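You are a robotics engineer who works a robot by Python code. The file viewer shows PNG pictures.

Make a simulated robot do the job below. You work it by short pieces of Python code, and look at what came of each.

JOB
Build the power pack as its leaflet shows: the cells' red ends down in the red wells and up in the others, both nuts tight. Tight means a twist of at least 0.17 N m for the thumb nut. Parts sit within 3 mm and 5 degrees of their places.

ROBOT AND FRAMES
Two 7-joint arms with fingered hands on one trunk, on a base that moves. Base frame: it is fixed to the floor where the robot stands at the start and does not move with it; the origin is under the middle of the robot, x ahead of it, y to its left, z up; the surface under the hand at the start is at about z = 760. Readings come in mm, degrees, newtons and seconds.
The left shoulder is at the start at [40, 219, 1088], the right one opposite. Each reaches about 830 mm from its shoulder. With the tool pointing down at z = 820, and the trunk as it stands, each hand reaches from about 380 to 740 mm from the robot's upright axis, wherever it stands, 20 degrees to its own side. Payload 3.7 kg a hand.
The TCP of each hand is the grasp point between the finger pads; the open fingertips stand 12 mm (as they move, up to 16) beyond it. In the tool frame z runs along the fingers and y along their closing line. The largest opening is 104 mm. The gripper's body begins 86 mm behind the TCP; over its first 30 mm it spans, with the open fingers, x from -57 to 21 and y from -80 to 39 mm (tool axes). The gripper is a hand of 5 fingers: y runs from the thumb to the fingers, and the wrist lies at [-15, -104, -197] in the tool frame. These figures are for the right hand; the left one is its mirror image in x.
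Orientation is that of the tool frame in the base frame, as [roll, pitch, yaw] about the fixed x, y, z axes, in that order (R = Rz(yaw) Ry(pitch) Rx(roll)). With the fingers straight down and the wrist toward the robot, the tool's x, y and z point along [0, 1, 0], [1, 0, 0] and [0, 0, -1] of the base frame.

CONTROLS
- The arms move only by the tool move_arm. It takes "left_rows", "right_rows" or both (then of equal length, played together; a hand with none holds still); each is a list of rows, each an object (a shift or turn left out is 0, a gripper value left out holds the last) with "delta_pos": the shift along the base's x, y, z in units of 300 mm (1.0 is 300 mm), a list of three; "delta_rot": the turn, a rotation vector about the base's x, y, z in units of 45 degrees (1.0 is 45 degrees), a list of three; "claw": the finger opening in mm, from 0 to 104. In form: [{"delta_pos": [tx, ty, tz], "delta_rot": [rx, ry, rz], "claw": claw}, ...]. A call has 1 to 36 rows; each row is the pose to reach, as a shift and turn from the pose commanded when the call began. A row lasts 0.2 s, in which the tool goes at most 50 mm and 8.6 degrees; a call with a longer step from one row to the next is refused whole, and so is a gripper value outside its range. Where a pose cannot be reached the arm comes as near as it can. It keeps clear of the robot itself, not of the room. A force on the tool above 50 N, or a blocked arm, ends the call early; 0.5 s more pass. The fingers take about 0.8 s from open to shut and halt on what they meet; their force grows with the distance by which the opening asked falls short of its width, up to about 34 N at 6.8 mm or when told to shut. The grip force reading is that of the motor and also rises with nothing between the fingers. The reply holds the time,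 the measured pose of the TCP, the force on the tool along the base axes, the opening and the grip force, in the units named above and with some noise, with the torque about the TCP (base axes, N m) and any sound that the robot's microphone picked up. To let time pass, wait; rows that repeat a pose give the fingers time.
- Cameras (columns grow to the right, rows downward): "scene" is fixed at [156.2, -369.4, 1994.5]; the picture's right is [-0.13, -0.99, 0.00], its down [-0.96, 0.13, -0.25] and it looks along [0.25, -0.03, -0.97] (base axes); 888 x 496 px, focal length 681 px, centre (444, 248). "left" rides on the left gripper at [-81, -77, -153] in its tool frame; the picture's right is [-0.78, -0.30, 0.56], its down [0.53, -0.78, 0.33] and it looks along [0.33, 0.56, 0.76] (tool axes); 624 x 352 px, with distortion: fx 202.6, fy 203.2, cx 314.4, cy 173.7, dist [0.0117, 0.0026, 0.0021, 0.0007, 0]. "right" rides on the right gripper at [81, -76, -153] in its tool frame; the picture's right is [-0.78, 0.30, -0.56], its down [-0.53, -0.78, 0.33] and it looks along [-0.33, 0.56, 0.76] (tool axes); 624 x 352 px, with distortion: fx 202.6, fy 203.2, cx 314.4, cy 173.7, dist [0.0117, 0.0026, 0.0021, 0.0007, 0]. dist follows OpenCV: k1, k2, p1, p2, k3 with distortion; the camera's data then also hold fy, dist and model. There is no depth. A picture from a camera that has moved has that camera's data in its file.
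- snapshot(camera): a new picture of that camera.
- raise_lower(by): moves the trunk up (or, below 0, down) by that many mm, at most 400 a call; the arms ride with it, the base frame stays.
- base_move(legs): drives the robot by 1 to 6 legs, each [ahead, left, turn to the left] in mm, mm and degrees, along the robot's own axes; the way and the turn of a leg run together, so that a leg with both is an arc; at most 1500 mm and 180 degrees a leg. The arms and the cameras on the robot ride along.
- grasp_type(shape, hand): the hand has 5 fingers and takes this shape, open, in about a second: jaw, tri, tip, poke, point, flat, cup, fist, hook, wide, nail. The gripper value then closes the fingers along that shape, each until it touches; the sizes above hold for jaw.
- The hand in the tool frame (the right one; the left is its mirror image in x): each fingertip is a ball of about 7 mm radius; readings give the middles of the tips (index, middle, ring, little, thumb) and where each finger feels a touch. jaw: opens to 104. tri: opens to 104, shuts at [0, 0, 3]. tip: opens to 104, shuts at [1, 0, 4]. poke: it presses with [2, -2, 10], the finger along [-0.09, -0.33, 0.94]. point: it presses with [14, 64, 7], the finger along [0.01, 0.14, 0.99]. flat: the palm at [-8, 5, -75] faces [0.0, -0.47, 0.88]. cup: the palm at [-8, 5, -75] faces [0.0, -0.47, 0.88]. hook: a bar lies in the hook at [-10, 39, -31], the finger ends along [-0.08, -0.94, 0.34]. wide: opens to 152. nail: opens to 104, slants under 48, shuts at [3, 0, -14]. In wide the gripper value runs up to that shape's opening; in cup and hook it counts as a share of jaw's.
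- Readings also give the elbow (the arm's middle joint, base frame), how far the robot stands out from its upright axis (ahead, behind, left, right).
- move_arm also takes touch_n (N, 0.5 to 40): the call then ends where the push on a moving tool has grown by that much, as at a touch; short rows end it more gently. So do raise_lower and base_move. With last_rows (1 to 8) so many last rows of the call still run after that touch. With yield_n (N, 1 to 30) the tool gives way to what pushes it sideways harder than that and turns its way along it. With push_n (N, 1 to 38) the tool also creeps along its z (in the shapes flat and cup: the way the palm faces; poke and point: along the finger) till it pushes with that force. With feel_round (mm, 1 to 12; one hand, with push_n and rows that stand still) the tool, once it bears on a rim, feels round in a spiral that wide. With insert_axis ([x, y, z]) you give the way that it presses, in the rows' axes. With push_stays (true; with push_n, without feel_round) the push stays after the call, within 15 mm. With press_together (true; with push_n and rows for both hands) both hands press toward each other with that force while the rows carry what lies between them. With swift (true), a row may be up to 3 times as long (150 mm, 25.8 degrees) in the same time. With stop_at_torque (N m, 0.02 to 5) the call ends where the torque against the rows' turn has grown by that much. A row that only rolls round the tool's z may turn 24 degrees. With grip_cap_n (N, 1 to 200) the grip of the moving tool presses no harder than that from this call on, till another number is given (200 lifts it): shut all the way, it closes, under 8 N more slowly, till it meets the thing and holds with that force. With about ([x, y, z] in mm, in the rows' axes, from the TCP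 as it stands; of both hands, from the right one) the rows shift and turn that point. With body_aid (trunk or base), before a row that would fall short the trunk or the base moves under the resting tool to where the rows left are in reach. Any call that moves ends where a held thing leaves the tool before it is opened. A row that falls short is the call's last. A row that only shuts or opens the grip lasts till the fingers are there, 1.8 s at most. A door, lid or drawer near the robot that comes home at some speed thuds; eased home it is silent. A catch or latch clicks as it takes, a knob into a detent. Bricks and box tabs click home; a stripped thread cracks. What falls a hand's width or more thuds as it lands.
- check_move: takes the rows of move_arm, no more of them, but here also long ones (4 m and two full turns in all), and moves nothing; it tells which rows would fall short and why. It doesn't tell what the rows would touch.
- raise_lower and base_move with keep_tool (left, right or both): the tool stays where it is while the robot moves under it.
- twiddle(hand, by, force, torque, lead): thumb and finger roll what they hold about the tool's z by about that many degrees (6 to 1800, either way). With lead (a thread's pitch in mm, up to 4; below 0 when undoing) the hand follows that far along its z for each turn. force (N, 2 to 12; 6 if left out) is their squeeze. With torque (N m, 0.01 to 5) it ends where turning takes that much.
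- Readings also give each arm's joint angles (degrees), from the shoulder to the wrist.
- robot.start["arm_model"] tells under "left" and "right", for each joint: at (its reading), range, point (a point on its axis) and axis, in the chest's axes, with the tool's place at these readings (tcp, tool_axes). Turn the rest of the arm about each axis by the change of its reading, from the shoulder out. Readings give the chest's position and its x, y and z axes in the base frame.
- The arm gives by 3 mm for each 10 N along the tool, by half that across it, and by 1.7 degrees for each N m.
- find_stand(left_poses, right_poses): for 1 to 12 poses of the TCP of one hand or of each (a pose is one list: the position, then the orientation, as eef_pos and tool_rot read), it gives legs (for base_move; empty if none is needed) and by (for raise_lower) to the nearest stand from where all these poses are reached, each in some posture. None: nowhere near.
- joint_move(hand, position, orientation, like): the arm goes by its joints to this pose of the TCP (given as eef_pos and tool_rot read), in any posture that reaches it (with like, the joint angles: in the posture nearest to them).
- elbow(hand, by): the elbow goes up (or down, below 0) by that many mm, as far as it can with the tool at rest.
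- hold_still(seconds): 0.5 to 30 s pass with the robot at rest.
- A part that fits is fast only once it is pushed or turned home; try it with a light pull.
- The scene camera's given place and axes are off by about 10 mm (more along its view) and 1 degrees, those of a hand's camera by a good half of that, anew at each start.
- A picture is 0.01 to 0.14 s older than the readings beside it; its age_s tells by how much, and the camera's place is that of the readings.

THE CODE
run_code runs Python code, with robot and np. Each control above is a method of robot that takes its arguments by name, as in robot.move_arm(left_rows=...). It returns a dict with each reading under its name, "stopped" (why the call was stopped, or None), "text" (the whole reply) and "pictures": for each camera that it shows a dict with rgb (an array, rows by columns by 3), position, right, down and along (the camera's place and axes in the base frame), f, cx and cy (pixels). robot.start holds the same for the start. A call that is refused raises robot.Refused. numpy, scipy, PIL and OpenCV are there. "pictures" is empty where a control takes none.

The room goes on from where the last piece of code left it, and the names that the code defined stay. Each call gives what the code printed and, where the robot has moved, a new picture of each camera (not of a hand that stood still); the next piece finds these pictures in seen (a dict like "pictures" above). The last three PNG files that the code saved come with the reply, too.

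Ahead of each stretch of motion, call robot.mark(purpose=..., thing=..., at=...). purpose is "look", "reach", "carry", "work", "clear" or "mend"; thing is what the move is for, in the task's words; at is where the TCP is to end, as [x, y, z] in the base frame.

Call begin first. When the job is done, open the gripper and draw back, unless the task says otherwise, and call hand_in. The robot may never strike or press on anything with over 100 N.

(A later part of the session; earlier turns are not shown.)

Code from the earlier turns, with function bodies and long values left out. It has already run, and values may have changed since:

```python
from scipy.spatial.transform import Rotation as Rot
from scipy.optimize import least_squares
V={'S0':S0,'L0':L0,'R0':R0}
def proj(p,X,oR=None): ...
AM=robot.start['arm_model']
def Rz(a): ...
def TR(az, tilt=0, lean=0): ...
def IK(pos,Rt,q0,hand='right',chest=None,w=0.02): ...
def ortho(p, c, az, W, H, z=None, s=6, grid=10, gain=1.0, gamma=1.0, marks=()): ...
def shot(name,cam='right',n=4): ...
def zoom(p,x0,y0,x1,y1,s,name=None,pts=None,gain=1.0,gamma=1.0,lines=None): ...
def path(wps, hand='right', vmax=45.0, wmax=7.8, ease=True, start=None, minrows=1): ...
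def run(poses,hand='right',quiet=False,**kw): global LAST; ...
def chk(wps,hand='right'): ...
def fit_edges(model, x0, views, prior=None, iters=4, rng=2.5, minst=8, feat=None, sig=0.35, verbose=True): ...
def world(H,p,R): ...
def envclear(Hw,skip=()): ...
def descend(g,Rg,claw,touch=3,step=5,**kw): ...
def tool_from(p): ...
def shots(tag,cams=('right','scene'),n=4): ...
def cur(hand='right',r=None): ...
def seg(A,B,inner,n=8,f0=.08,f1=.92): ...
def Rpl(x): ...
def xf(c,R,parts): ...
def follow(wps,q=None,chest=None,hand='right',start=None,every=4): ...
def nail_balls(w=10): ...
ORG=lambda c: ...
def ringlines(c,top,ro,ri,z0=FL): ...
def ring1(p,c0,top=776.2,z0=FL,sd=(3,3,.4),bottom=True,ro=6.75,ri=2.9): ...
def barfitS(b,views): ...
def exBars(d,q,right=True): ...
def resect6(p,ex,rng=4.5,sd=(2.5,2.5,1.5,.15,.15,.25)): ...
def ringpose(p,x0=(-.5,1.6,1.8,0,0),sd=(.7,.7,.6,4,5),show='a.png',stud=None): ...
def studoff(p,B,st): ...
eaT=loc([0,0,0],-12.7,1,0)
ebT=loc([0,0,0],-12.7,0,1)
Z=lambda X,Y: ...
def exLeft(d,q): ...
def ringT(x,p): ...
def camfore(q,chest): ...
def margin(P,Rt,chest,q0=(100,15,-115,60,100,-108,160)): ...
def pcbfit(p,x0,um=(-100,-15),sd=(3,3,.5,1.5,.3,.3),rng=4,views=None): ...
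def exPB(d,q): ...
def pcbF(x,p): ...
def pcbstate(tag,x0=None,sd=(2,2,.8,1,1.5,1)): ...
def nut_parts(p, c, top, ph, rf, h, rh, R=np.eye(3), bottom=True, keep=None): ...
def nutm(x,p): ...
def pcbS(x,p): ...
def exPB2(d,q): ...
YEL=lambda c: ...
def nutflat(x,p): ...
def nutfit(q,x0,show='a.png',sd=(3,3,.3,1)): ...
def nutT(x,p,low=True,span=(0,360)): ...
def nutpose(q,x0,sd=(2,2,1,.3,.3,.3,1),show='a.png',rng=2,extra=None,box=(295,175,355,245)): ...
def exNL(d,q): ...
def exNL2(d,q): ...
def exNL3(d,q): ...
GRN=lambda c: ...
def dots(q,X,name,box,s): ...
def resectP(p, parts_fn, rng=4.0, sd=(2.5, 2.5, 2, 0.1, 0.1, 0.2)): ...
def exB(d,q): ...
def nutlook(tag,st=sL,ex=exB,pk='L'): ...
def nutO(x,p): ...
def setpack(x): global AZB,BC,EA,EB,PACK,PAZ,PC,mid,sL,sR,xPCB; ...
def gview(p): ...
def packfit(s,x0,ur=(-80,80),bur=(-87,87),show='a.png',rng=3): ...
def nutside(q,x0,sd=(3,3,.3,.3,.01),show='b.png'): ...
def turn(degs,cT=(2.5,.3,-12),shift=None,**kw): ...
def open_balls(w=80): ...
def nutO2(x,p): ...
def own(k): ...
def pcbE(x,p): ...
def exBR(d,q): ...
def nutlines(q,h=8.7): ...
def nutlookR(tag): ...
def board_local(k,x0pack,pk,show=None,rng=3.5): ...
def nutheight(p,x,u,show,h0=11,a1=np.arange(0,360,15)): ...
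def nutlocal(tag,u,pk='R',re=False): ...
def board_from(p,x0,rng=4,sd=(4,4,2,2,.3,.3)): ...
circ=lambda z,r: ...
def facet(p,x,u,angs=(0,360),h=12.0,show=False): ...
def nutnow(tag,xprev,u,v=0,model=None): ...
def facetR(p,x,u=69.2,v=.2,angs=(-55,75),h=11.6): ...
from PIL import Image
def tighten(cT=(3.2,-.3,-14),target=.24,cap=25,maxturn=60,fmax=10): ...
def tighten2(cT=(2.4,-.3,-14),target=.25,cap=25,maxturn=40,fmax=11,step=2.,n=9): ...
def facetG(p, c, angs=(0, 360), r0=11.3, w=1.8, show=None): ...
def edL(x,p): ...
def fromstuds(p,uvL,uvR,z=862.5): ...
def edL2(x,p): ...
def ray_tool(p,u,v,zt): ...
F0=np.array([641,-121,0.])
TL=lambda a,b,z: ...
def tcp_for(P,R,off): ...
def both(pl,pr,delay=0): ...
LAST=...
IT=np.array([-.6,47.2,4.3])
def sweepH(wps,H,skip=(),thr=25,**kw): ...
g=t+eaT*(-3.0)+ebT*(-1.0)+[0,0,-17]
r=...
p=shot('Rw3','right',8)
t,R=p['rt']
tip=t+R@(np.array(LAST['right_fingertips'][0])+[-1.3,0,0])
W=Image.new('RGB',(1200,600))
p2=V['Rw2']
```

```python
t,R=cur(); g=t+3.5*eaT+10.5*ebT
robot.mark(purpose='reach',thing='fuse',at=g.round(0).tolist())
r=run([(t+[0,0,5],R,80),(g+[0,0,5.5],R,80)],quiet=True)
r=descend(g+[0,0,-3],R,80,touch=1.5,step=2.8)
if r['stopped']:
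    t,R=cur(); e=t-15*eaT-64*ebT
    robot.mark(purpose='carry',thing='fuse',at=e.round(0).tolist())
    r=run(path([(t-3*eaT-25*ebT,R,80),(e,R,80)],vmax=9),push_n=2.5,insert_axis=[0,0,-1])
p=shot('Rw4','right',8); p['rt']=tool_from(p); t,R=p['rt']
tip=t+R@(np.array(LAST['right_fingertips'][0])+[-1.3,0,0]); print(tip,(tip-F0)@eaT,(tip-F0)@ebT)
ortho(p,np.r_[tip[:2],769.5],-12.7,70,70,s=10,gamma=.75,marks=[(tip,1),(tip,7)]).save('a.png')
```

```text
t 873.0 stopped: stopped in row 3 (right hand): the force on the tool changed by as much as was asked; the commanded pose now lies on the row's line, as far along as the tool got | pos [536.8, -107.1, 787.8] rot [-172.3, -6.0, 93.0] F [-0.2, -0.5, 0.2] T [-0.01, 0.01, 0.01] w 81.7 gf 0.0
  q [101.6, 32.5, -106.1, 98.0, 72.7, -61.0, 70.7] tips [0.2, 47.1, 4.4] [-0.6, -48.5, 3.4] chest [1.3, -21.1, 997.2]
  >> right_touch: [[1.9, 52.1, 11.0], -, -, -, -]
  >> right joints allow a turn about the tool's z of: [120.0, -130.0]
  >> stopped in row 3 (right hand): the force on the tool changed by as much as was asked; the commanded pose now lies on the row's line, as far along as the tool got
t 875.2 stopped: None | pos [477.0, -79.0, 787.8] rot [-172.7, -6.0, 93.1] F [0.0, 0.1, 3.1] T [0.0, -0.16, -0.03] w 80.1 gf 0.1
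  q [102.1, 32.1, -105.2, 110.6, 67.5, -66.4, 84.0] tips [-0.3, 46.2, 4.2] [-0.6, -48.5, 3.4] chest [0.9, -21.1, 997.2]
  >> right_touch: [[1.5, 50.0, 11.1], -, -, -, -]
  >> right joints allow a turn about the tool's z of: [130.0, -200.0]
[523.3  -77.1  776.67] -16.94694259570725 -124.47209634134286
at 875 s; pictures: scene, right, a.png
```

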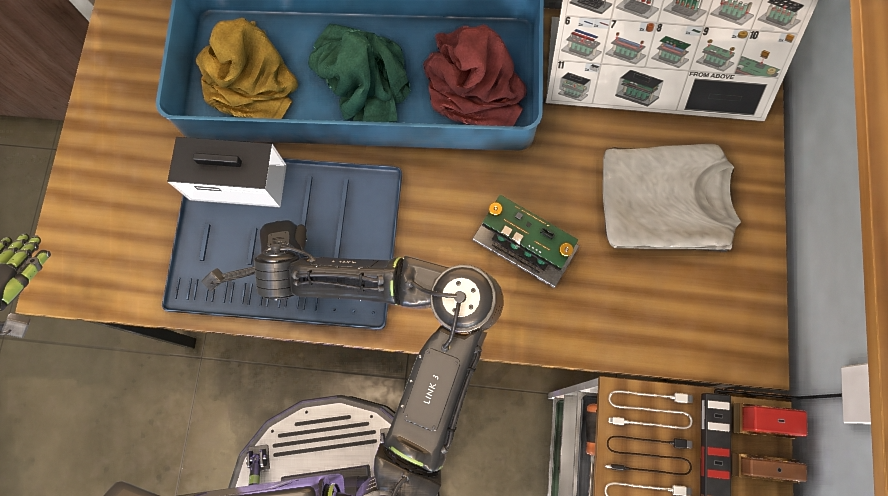

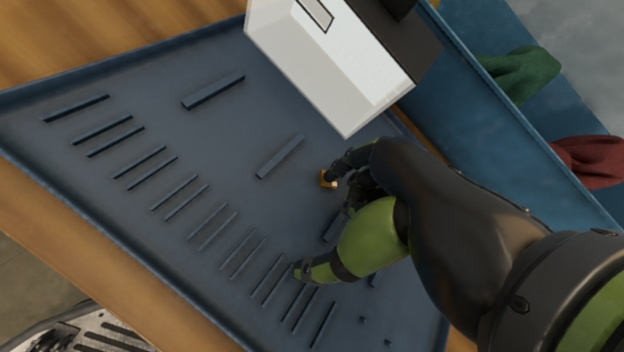

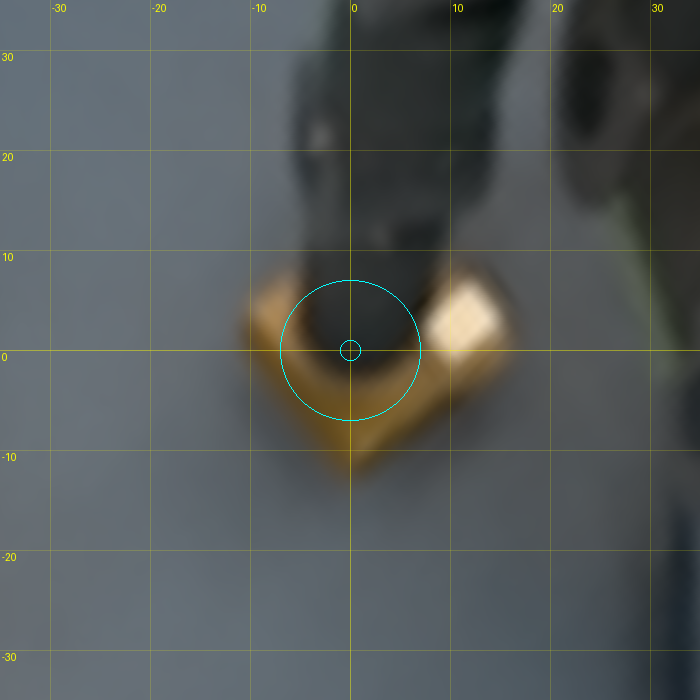

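```python
FC=TL(-14.5,-122,767.7); FAZ=-66.7
def fdir(az): return np.array([np.cos(np.radians(az)),np.sin(np.radians(az)),0])
PB=np.array([2.5,-.5,-14.])
Rp=TR(FAZ+90,35); gp=tcp_for(np.r_[(FC-6.5*fdir(FAZ))[:2],772.2],Rp,PB)
Rm=TR(FAZ+90,14); gm=tcp_for(np.r_[(FC-6.5*fdir(FAZ))[:2],803],Rm,PB)
t,R=cur(); wps=[(t+[0,0,14],R,80),(gm,Rm,32)]
sweepH(wps,nail_balls(40)); chk(wps+[(gp,Rp,32)])
robot.mark(purpose='reach',thing='fuse',at=gp.round(0).tolist())
r=run(path(wps,vmax=20))
shots('w5',['right','scene'],8); p=V['Rw5']; p['rt']=tool_from(p)
u,v=proj(p,FC[None])[0].astype(int)
W=Image.new('RGB',(1200,600)); W.paste(ortho(p,np.r_[FC[:2],770.5],-12.7,50,50,s=12,gamma=.75),(0,0)); W.paste(zoom(p,u-25,v-25,u+25,v+25,12,gamma=.7),(600,0)); W.save('a.png')
```

```text
clear {'cover': (19.5, 1.0)}
every row is in reach
t 877.1 stopped: None | pos [524.5, -78.9, 787.7] rot [-179.5, 14.1, 113.1] F [-0.2, 0.4, 0.0] T [0.03, 0.01, 0.02] w 28.6 gf 0.1
  q [104.9, 24.4, -110.7, 104.3, 59.0, -64.9, 63.3] tips [3.3, 16.3, -15.7] [1.9, -21.0, -15.2] chest [2.0, -21.6, 997.8]
  >> right joints allow a turn about the tool's z of: [150.0, -150.0]
at 877 s; pictures: scene, right, a.png
```

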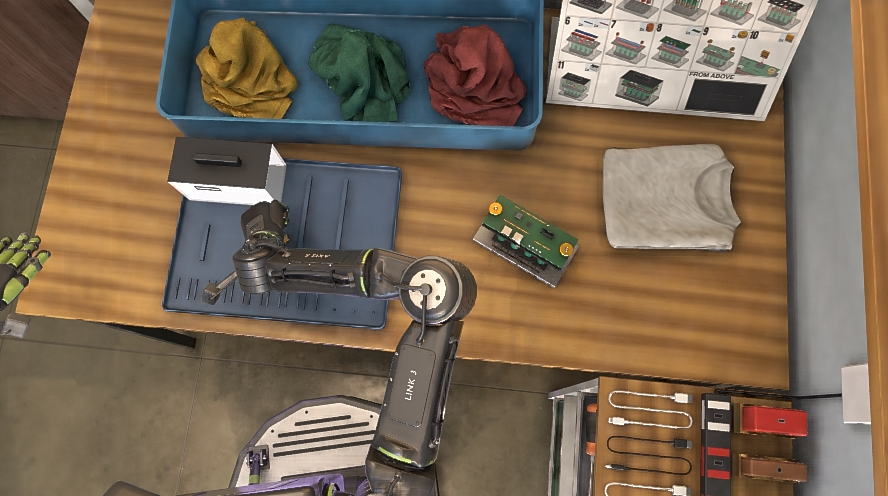

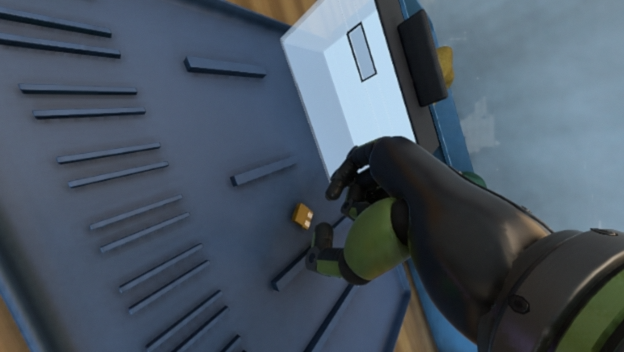

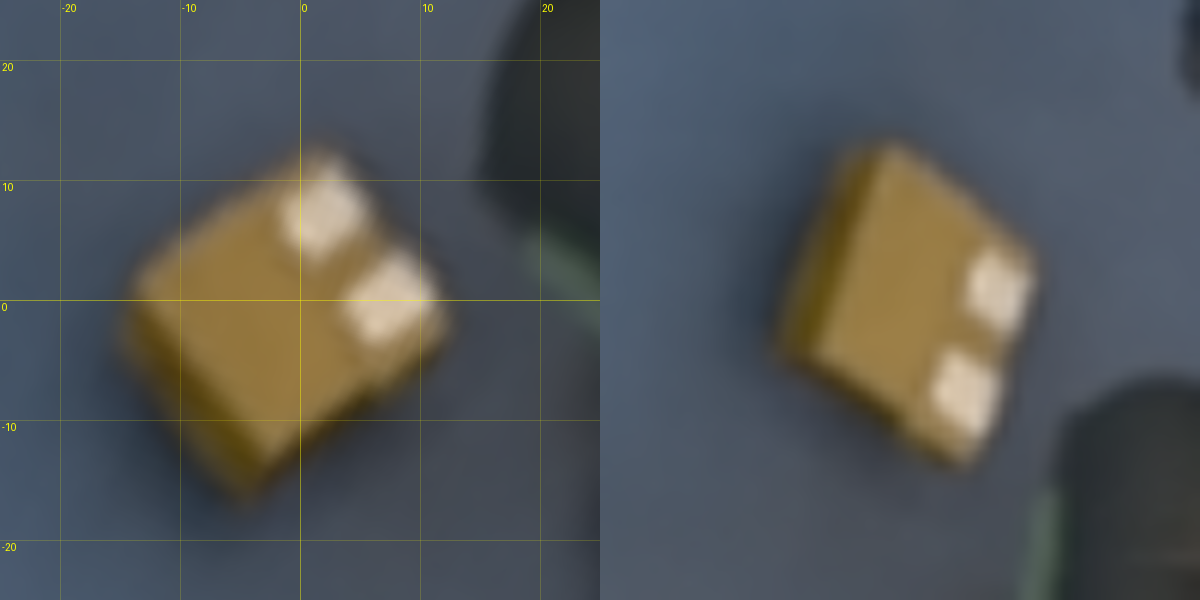

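```python
F00=np.array([641,-121,770.])
for k,c in [('Rc4',F00),('Ro3',F00),('Rp10',F00),('Rw1',F00),('Rw2',F00),('Rw5',FC)]:
    d=np.array(V[k]['position'])-c; f=fdir(FAZ); w_=fdir(FAZ+90); print(k,'toward foot',round(d@f),'width dir',round(d@w_),'up',round(d[2]))
ims=[ortho(V[k],c+o,FAZ,32,32,s=15,gamma=.75,grid=5) for k,c,o in [('Rc4',F00,np.array([-1,1,0.])),('Ro3',F00,0),('Rp10',F00,0),('Rw1',F00,0),('Rw2',F00,0),('Rw5',np.r_[FC[:2],770],0)]]
W=Image.new('RGB',(1440,960))
for i,im in enumerate(ims): W.paste(im,(480*(i%3),480*(i//3)))
W.save('a.png')
```

```text
Rc4 toward foot 43 width dir -7 up 182
Ro3 toward foot -104 width dir -84 up 172
Rp10 toward foot 43 width dir -273 up 204
Rw1 toward foot -108 width dir -52 up 304
Rw2 toward foot -95 width dir -73 up 200
Rw5 toward foot -117 width dir -74 up 150
at 877 s; pictures: a.png
```

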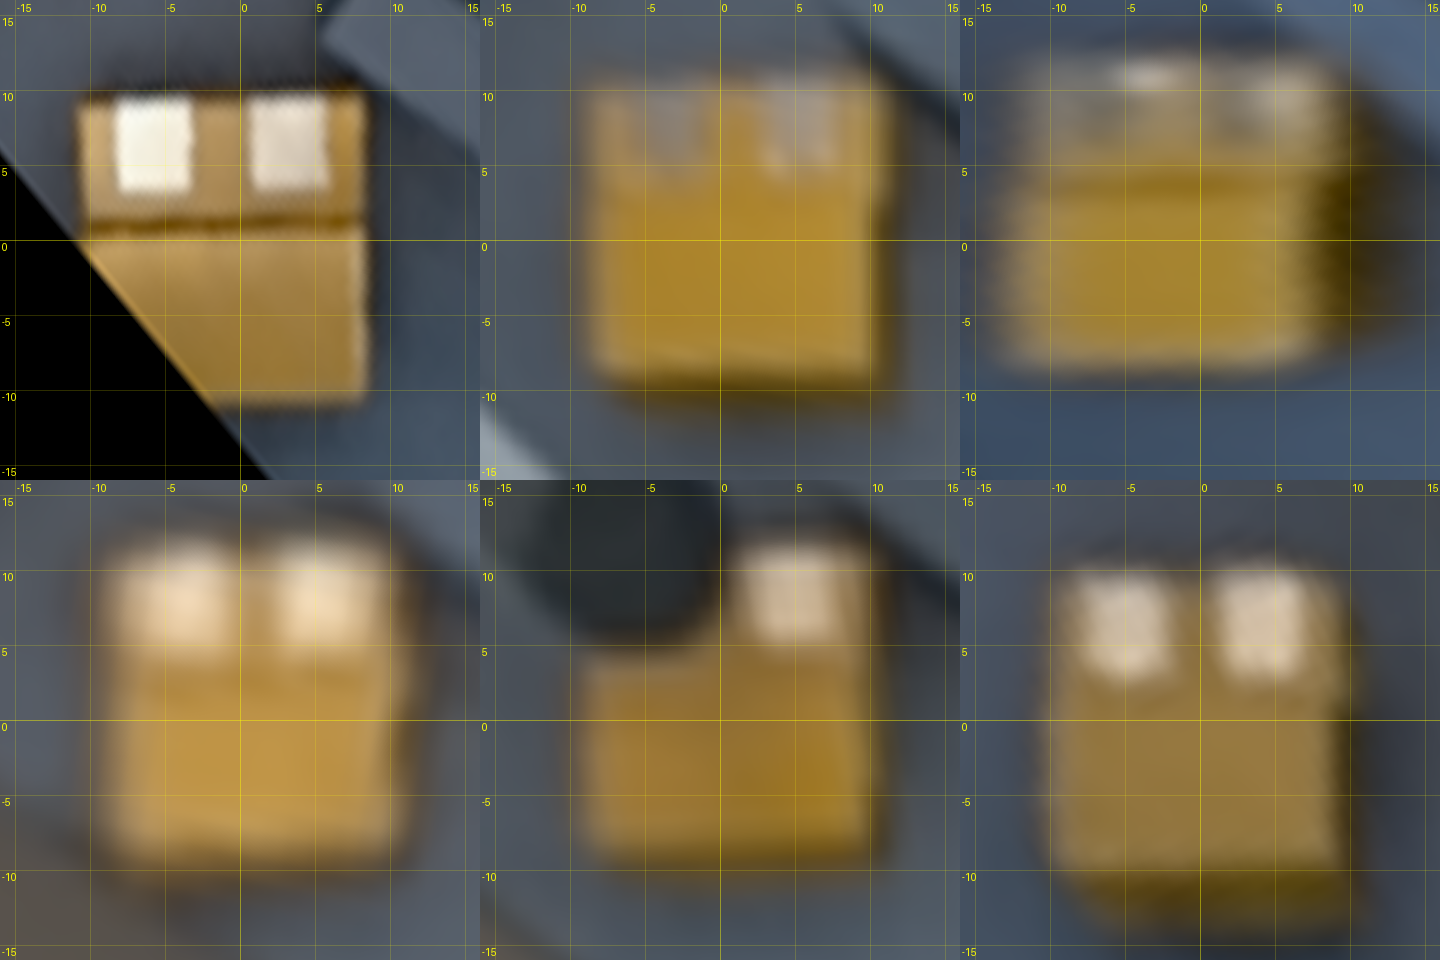

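```python
xb=np.r_[453.2,-526.5,849.0,-129.7,0,0]; SK=xb[:3]+Rpl(xb)@[30,10,0]
lo,hi=np.array(AM['right']['range']).T
rs=np.random.RandomState(0); seeds=[np.array(LAST['right_joint angles'],float),np.array([120,60,-120,100,80,-110,150.]),np.array([110,50,-100,70,60,-50,0.]),np.array([60,60,-60,90,0,-60,0.])]+[lo+(hi-lo)*rs.rand(7) for _ in range(5)]
def bestIK(P,R,chest):
    out=[IK(P,R,q,chest=chest) for q in seeds]; ok=[o for o in out if o[1]<1.5 and o[2]<.7]
    return max(ok,key=lambda o:o[3]) if ok else min(out,key=lambda o:o[1]+3*o[2])
for az in (50.3,-129.7):
  for tau in (-25,-35,-45):
    R=TR(az,tau); P=tcp_for(SK+[0,0,16],R,PB); o=[]
    for ch in ([0,-22,997],[0,-150,997],[0,-150,1100],[80,-150,1000]):
        b=bestIK(P,R,ch); o.append('%.0f/%.0f/m%.0f %s'%(b[1],b[2],b[3],b[0].round().astype(int).tolist()))
    print(az,tau,' | '.join(o))
```

```text
50.3 -25 1/0/m3 [94, 55, -93, 14, -50, 112, 106] | 0/0/m28 [94, 72, -91, 69, -46, 87, 136] | 0/0/m37 [76, 70, -85, 67, -47, 78, 126] | 0/0/m30 [75, 87, -70, 89, -48, 85, 140]
50.3 -35 15/4/m0 [96, 53, -120, 10, -24, 115, 108] | 0/0/m21 [95, 67, -96, 59, -38, 94, 135] | 0/0/m28 [77, 65, -90, 56, -39, 87, 125] | 0/0/m24 [83, 83, -82, 81, -42, 91, 140]
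50.3 -45 28/8/m0 [98, 53, -138, 15, -6, 115, 113] | 0/0/m14 [93, 62, -100, 48, -30, 101, 135] | 0/0/m18 [77, 58, -94, 41, -32, 97, 125] | 0/0/m19 [87, 80, -90, 73, -35, 96, 141]
-129.7 -25 0/0/m17 [-37, 130, 16, 97, -96, 87, -14] | 0/0/m7 [49, -16, 24, 105, 96, 108, -108] | 0/0/m9 [34, -14, 22, 104, 108, 105, -93] | 0/0/m5 [41, -17, 22, 124, 94, 110, -120]
-129.7 -35 0/0/m18 [50, -5, 36, 103, -70, -92, 73] | 0/0/m9 [42, -14, 17, 111, 101, 106, -100] | 0/0/m12 [106, 49, -131, 108, 67, -103, -159] | 0/0/m12 [-36, 135, 23, 129, 85, -96, -156]
-129.7 -45 0/0/m21 [41, -2, 31, 109, -63, -90, 82] | 0/0/m12 [35, -11, 12, 115, 105, 103, -91] | 0/0/m15 [20, -8, 9, 111, -66, -99, 107] | 0/0/m10 [26, -12, 11, 133, 104, 105, -100]
at 877 s; pictures: none, as the robot has not moved
```

```python
FW,FLn,FH,FT,FTf=19.,21.,12.,5.4,2.4
# fuse frame: origin middle of head end; u toward foot, v across width, w normal (up when lying)
def fuse_lines(c,R,dims=None):
    W_,L_,H_,T_,Tf_=dims or (FW,FLn,FH,FT,FTf); out=[]
    for (u0,u1,tt) in ((0,H_,T_),(H_,L_,Tf_)):
        for w_ in (-tt/2,tt/2): out.append(c+np.array([[u0,-W_/2,w_],[u1,-W_/2,w_],[u1,W_/2,w_],[u0,W_/2,w_],[u0,-W_/2,w_]])@R.T)
        for u in (u0,u1):
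            for v in (-W_/2,W_/2): out.append(c+np.array([[u,v,-tt/2],[u,v,tt/2]])@R.T)
    return out
def oview(p):
    p2=dict(p); f=p['f32']; p2['f32']=np.repeat((128+1.5*(f[...,0]-f[...,2]))[...,None],3,2); return p2
A3=lambda u,v,w=0:np.array([u,v,w],float)
def fuseFloor(x,p):
    c=np.array([x[0],x[1],x[2]]); R=Rz(x[3]); W_=FW/2; T_=FT/2; f=FTf/2
    return xf(c,R,[seg(A3(0,W_,T_),A3(12,W_,T_),A3(0,-3),6),seg(A3(0,-W_,-T_),A3(12,-W_,-T_),A3(0,3),6),seg(A3(0,-W_,-T_),A3(0,W_,-T_),A3(3,0),9),seg(A3(21,-W_,f),A3(21,W_,f),A3(-3,0),9),seg(A3(14,W_,f),A3(21,W_,f),A3(0,-3),4),seg(A3(13,-W_,-f),A3(21,-W_,-f),A3(0,3),4)])
p=V['Rw5']; x0=np.r_[(FC-10*fdir(FAZ))[:2],767.4,FAZ]
xf5=fit_edges(fuseFloor,x0,[oview(p)],lambda x:(x-x0)/np.array([3,3,.2,5]),iters=6,rng=2.5,minst=3)
u,v=proj(p,FC[None])[0].astype(int); zoom(p,u-22,v-22,u+22,v+22,18,'a.png',gamma=.7,lines=fuse_lines(xf5[:3],Rz(xf5[3])))
FAZ=xf5[3]
for tau in (45,48,52):
    Rp=TR(FAZ+90,tau); P=xf5[:3]+5*fdir(FAZ); P[2]=772.6; tp=tcp_for(P,Rp,PB)
    c=envclear(world(nail_balls(30),tp,Rp)); print(tau,{k:round(float(v),1) for k,v in c.items() if v<30},'cam',(tp+Rp@[81,-76,-153]).round())
    follow([(tp+[0,0,10],Rp,30),(tp,Rp,30)],every=1)
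```

```text
fit [522.06 -70.52 767.31 -65.94] +- [0.23 0.16 0.2  0.71] n [38] rms 0.22
45 {'cover': 27.6, 'table': 1.8, 'ribR': 7.1, 'ribL': 10.4, 'rimN': 7.5, 'floor': 0.3, 'cellribs': 25.8} cam [392.  35. 815.]
[ 105.   23. -112.  104.   58.  -67.   64.] err 0.0 elbow [ 331. -347. 1070.] cam-forearm 109
[ 105.    7. -123.  101.   48.  -84.   67.] err 0.0 elbow [ 350. -258. 1068.] cam-forearm 109
48 {'cover': 28.1, 'table': 1.7, 'ribR': 7.2, 'ribL': 9.4, 'rimN': 0.6, 'floor': 0.2, 'cellribs': 19.7} cam [392.  36. 807.]
[ 105.   23. -112.  104.   58.  -67.   64.] err 0.0 elbow [ 331. -347. 1070.] cam-forearm 109
[ 105.    5. -124.  100.   47.  -86.   66.] err 0.0 elbow [ 351. -248. 1068.] cam-forearm 109
52 {'cover': 28.8, 'table': 1.7, 'ribR': 7.3, 'ribL': 7.9, 'rimN': -7.3, 'floor': 0.2, 'cellribs': 12.6} cam [391.  38. 796.]
[ 105.   23. -112.  104.   58.  -67.   64.] err 0.0 elbow [ 330. -347. 1070.] cam-forearm 109
[ 104.    2. -125.   99.   47.  -88.   66.] err 0.0 elbow [ 351. -235. 1067.] cam-forearm 109
at 877 s; pictures: a.png
```

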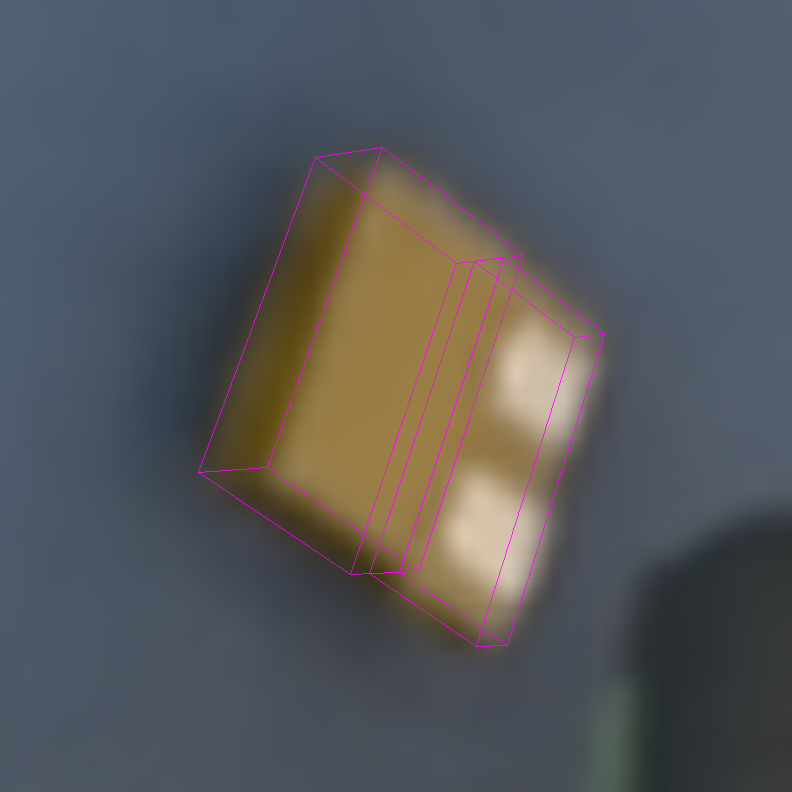

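```python
TAU=46; Rp=TR(FAZ+90,TAU); PB=np.array([1.6,-.8,-14.])
P=xf5[:3]+5.2*fdir(FAZ); P[2]=772.6; gp=tcp_for(P,Rp,PB)
robot.mark(purpose='reach',thing='fuse',at=gp.round(0).tolist())
r=run(path([(gp+[0,0,9],Rp,31)],vmax=12,wmax=5.5))
shots('w6',['right','scene'],8); p=V['Rw6']; p['rt']=tool_from(p); t,R=p['rt']
xf6=fit_edges(fuseFloor,xf5,[oview(p)],lambda x:(x-xf5)/np.array([3,3,1.5,1]),iters=6,rng=3.5,minst=3)
tp_=[t+R@(np.array(LAST['right_fingertips'][i])+[-1.3,0,0]) for i in (0,4)]
for q in tp_: print('tip in fuse frame',((q-xf6[:3])@Rz(xf6[3])).round(1))
zoom(p,290,175,360,245,12,'a.png',gamma=.6,lines=fuse_lines(xf6[:3],Rz(xf6[3])))
s=V['Sw6']; ortho(s,np.r_[FC[:2],770],FAZ,70,70,s=10,gamma=.75,marks=[(xf5[:3],1)]).save('b.png')
```

```text
t 879.0 stopped: None | pos [529.6, -84.6, 773.2] rot [180.0, 45.5, 114.2] F [0.3, 1.0, -0.4] T [0.0, 0.04, 0.02] w 31.2 gf 0.0
  q [102.2, 8.2, -117.6, 101.4, 45.3, -87.9, 62.6] tips [2.4, 23.1, -13.8] [2.3, -23.7, -14.4] chest [2.0, -21.2, 997.3]
  >> right joints allow a turn about the tool's z of: [80.0, -140.0]
fit [522.41 -70.33 767.19 -65.25] +- [1.02 0.9  0.4  0.74] n [38] rms 0.18
tip in fuse frame [ 5.9 24.  14.4]
tip in fuse frame [  5.1 -22.8  14.9]
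at 879 s; pictures: scene, right, a.png, b.png
```

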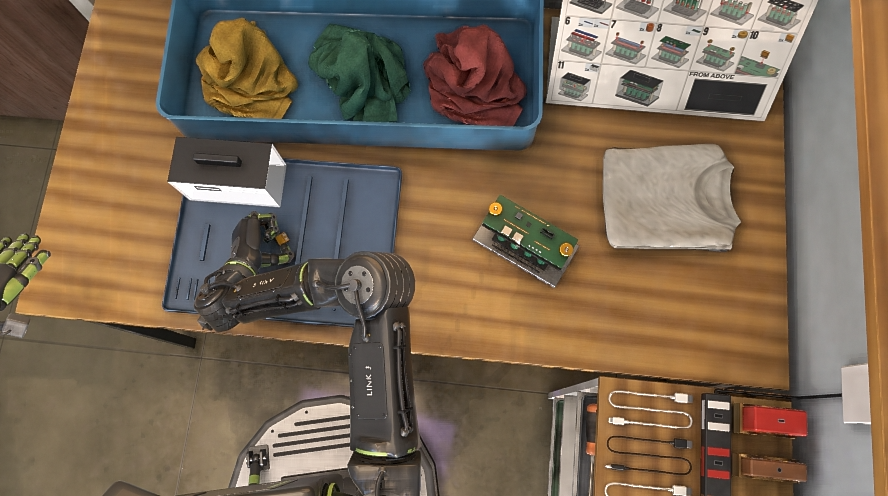

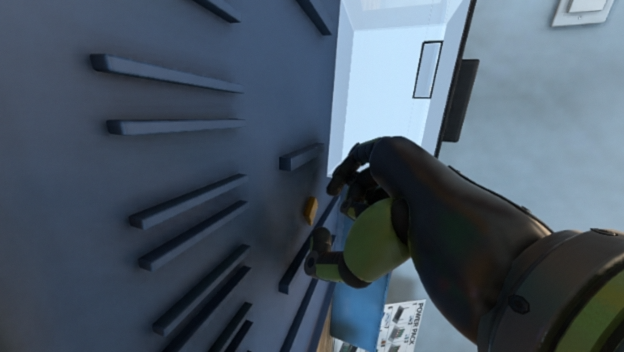

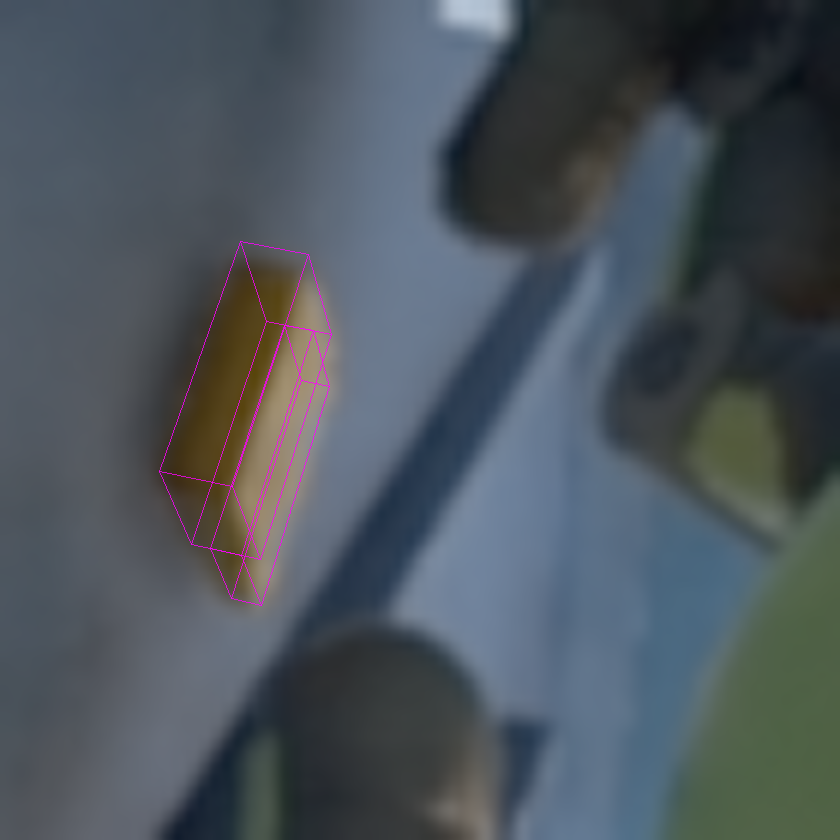

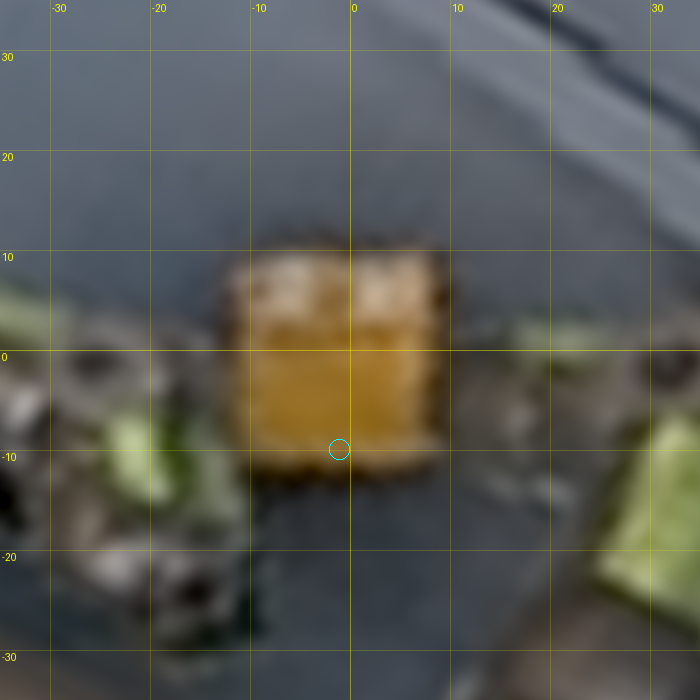

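```python
t,R=cur(); g=t-.5*fdir(FAZ+90)-.3*fdir(FAZ)+[0,0,-13]
r=descend(g,Rp,31,touch=1.5,step=2.6)
def tipsF(x):
    p=shot('Rtmp','right',6); p['rt']=tool_from(p); t,R=p['rt']
    xx=fit_edges(fuseFloor,x,[oview(p)],lambda y:(y-x)/np.array([2,2,1.5,1]),iters=6,rng=3,minst=3)
    for i in (0,4): print('tip in fuse frame',((t+R@(np.array(LAST['right_fingertips'][i])+[-1.3,0,0])-xx[:3])@Rz(xx[3])).round(1))
    return p,xx
p,xf7=tipsF(xf6); V['Rw7']=p; zoom(p,290,175,360,245,12,'a.png',gamma=.6,lines=fuse_lines(xf7[:3],Rz(xf7[3])))
```

```text
t 880.7 stopped: stopped in row 5 (right hand): the force on the tool changed by as much as was asked; the commanded pose now lies on the row's line, as far along as the tool got | pos [528.9, -83.7, 762.7] rot [-179.9, 46.2, 114.4] F [-0.2, 0.3, 0.5] T [-0.02, 0.0, 0.02] w 31.2 gf 0.0
  q [99.4, 8.1, -117.1, 100.7, 42.8, -89.2, 62.2] tips [2.4, 23.1, -13.8] [2.3, -23.7, -14.4] chest [1.5, -20.4, 999.6]
  >> right_touch: [-, -, -, -, [6.5, -18.7, -7.8]]
  >> right joints allow a turn about the tool's z of: [80.0, -140.0]
  >> stopped in row 5 (right hand): the force on the tool changed by as much as was asked; the commanded pose now lies on the row's line, as far along as the tool got
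fit [523.79 -69.34 767.35 -64.61] +- [1.05 0.95 0.32 0.83] n [38] rms 0.25
tip in fuse frame [ 5.4 22.5  3.6]
tip in fuse frame [  4.2 -24.2   4.3]
at 881 s; pictures: scene, right, a.png
```

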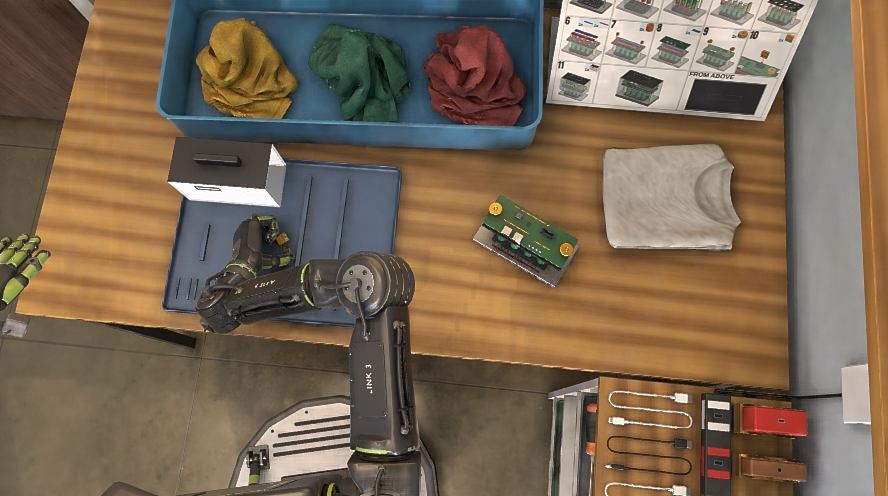

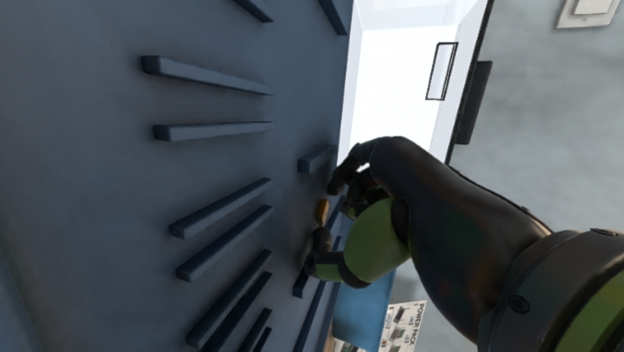

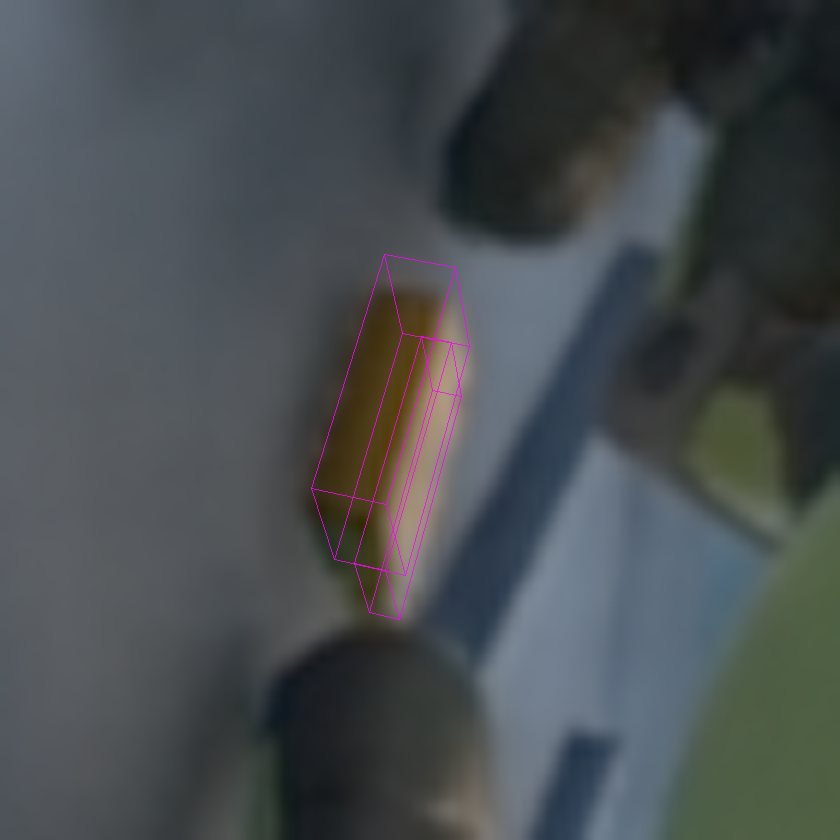

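```python
t,R=cur(); r=run([(t,R,0)],grip_cap_n=6,push_n=2,insert_axis=[0,0,-1])
p=shot('Rw8','right',6); p['rt']=tool_from(p)
if r['right_grasp_force']>3 and r['right_width']>10:
    t,R=cur(); robot.mark(purpose='carry',thing='fuse',at=(SK+[0,0,5]).round(0).tolist())
    r=run([(t+[0,0,z],R,None) for z in (4,10,17)])
p2=shot('Rw9','right',8); p2['rt']=tool_from(p2)
W=Image.new('RGB',(1400,700)); W.paste(zoom(p,300,185,350,235,14,gamma=.55),(0,0)); W.paste(zoom(p2,300,185,350,235,14,gamma=.55),(700,0)); W.save('a.png')
```

```text
t 881.8 stopped: None | pos [528.7, -84.7, 764.3] rot [180.0, 46.2, 114.3] F [0.8, -0.2, 1.9] T [-0.01, -0.06, -0.01] w 15.0 gf 6.2
  q [99.4, 8.2, -117.1, 100.7, 42.7, -89.1, 62.2] tips [3.4, 12.9, -14.0] [2.1, -16.3, -14.7] chest [1.3, -20.2, 999.7]
  >> right_touch: [[5.5, 8.8, -10.2], -, -, -, [4.1, -11.2, -12.9]]
  >> right joints allow a turn about the tool's z of: [80.0, -140.0]
t 882.9 stopped: None | pos [528.3, -84.8, 780.2] rot [-179.9, 46.3, 114.4] F [0.3, 0.1, 1.2] T [0.0, 0.03, -0.02] w 12.8 gf 3.0
  q [100.9, 8.9, -115.7, 101.6, 44.2, -89.9, 60.9] tips [3.2, 13.4, -12.2] [3.2, -16.8, -14.9] chest [1.6, -20.4, 999.6]
  >> right_touch: [[3.7, 7.6, -11.7], -, -, -, [2.4, -10.9, -10.1]]
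  >> right joints allow a turn about the tool's z of: [80.0, -140.0]
at 883 s; pictures: scene, right, a.png
```

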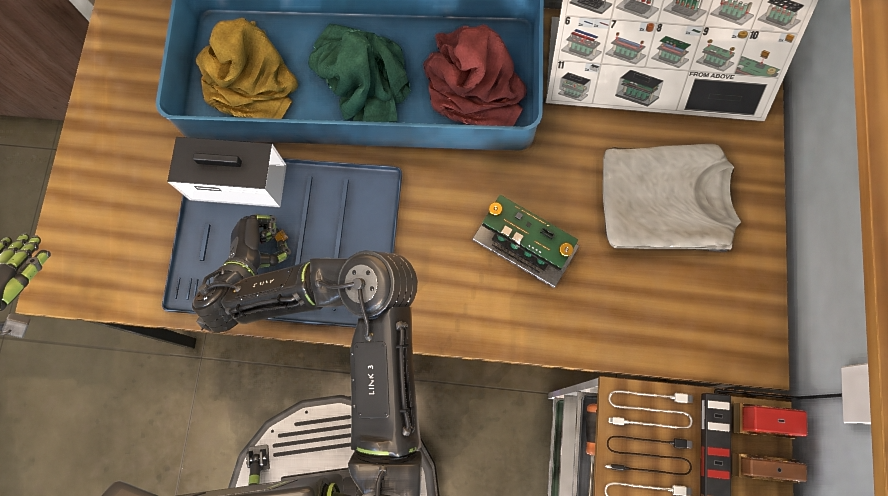

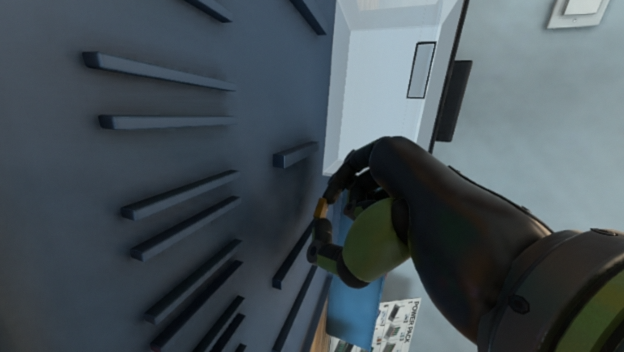

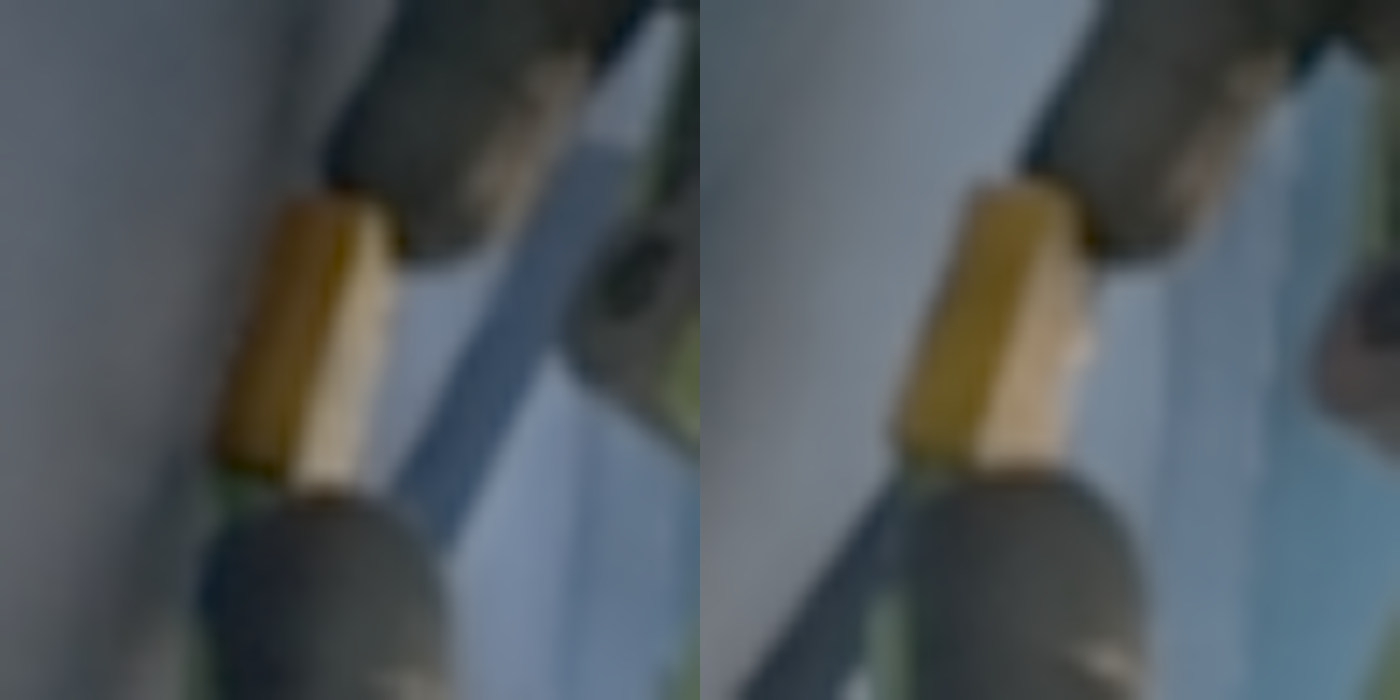

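```python
FT=5.0
def Rf(x): return Rz(x[3])@Rot.from_euler('y',x[4],degrees=True).as_matrix()@Rot.from_euler('x',x[5],degrees=True).as_matrix()   # x[4]>0: foot down
p=shot('Rw9','right',14); p['rt']=tool_from(p); t,R=p['rt']
# hand-picked corners (zoom coordinates of the picture above)
Z=lambda x,y,x0=300,y0=185,s=14:np.array([x0+(x+.5)/s-.5,y0+(y+.5)/s-.5])
def fitc(p,obs,x0,sd):
    X=np.array([o[0] for o in obs],float); U=np.array([o[1] for o in obs])
    f=lambda x:np.r_[(proj(p,x[:3]+X@Rf(x).T)-U).ravel()/.4,(x-x0)/np.array(sd)]
    s=least_squares(f,x0); print('fit',s.x.round(1),'+-',np.sqrt(np.diag(np.linalg.inv(s.jac.T@s.jac))).round(1),'res',(s.fun[:-6]*.4).round(1)); return s.x
x0=np.r_[xf5[:3]+[0,0,16.5],-66,0,0]
def fuseHand(x,p):
    c=np.array(x[:3]); R=Rf(x); W_=FW/2; T_=FT/2; f=FTf/2
    if p['cam']=='scene': return xf(c,R,[seg(A3(21,-W_,f),A3(21,W_,f),A3(-3,0),9),seg(A3(13,W_,f),A3(21,W_,f),A3(0,-3),4),seg(A3(13,-W_,f),A3(21,-W_,f),A3(0,3),4)])
    return xf(c,R,[seg(A3(0,-W_,-T_),A3(0,W_,-T_),A3(0,0,2),10),seg(A3(0,W_,-T_),A3(0,W_,T_),A3(0,-3),4),seg(A3(0,-W_,-T_),A3(0,-W_,T_),A3(0,3),4),seg(A3(21,-3,f),A3(21,W_,f),A3(0,0,-2),7),seg(A3(1,W_,T_),A3(12,W_,T_),A3(0,-3,-1),4)])
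zoom(p,305,190,340,225,26,'a.png',gamma=.55)
s=shot('Sw9','scene',10); zoom(s,262,220,302,260,22,'b.png',gamma=.7)
```

```text
at 883 s; pictures: a.png, b.png
```

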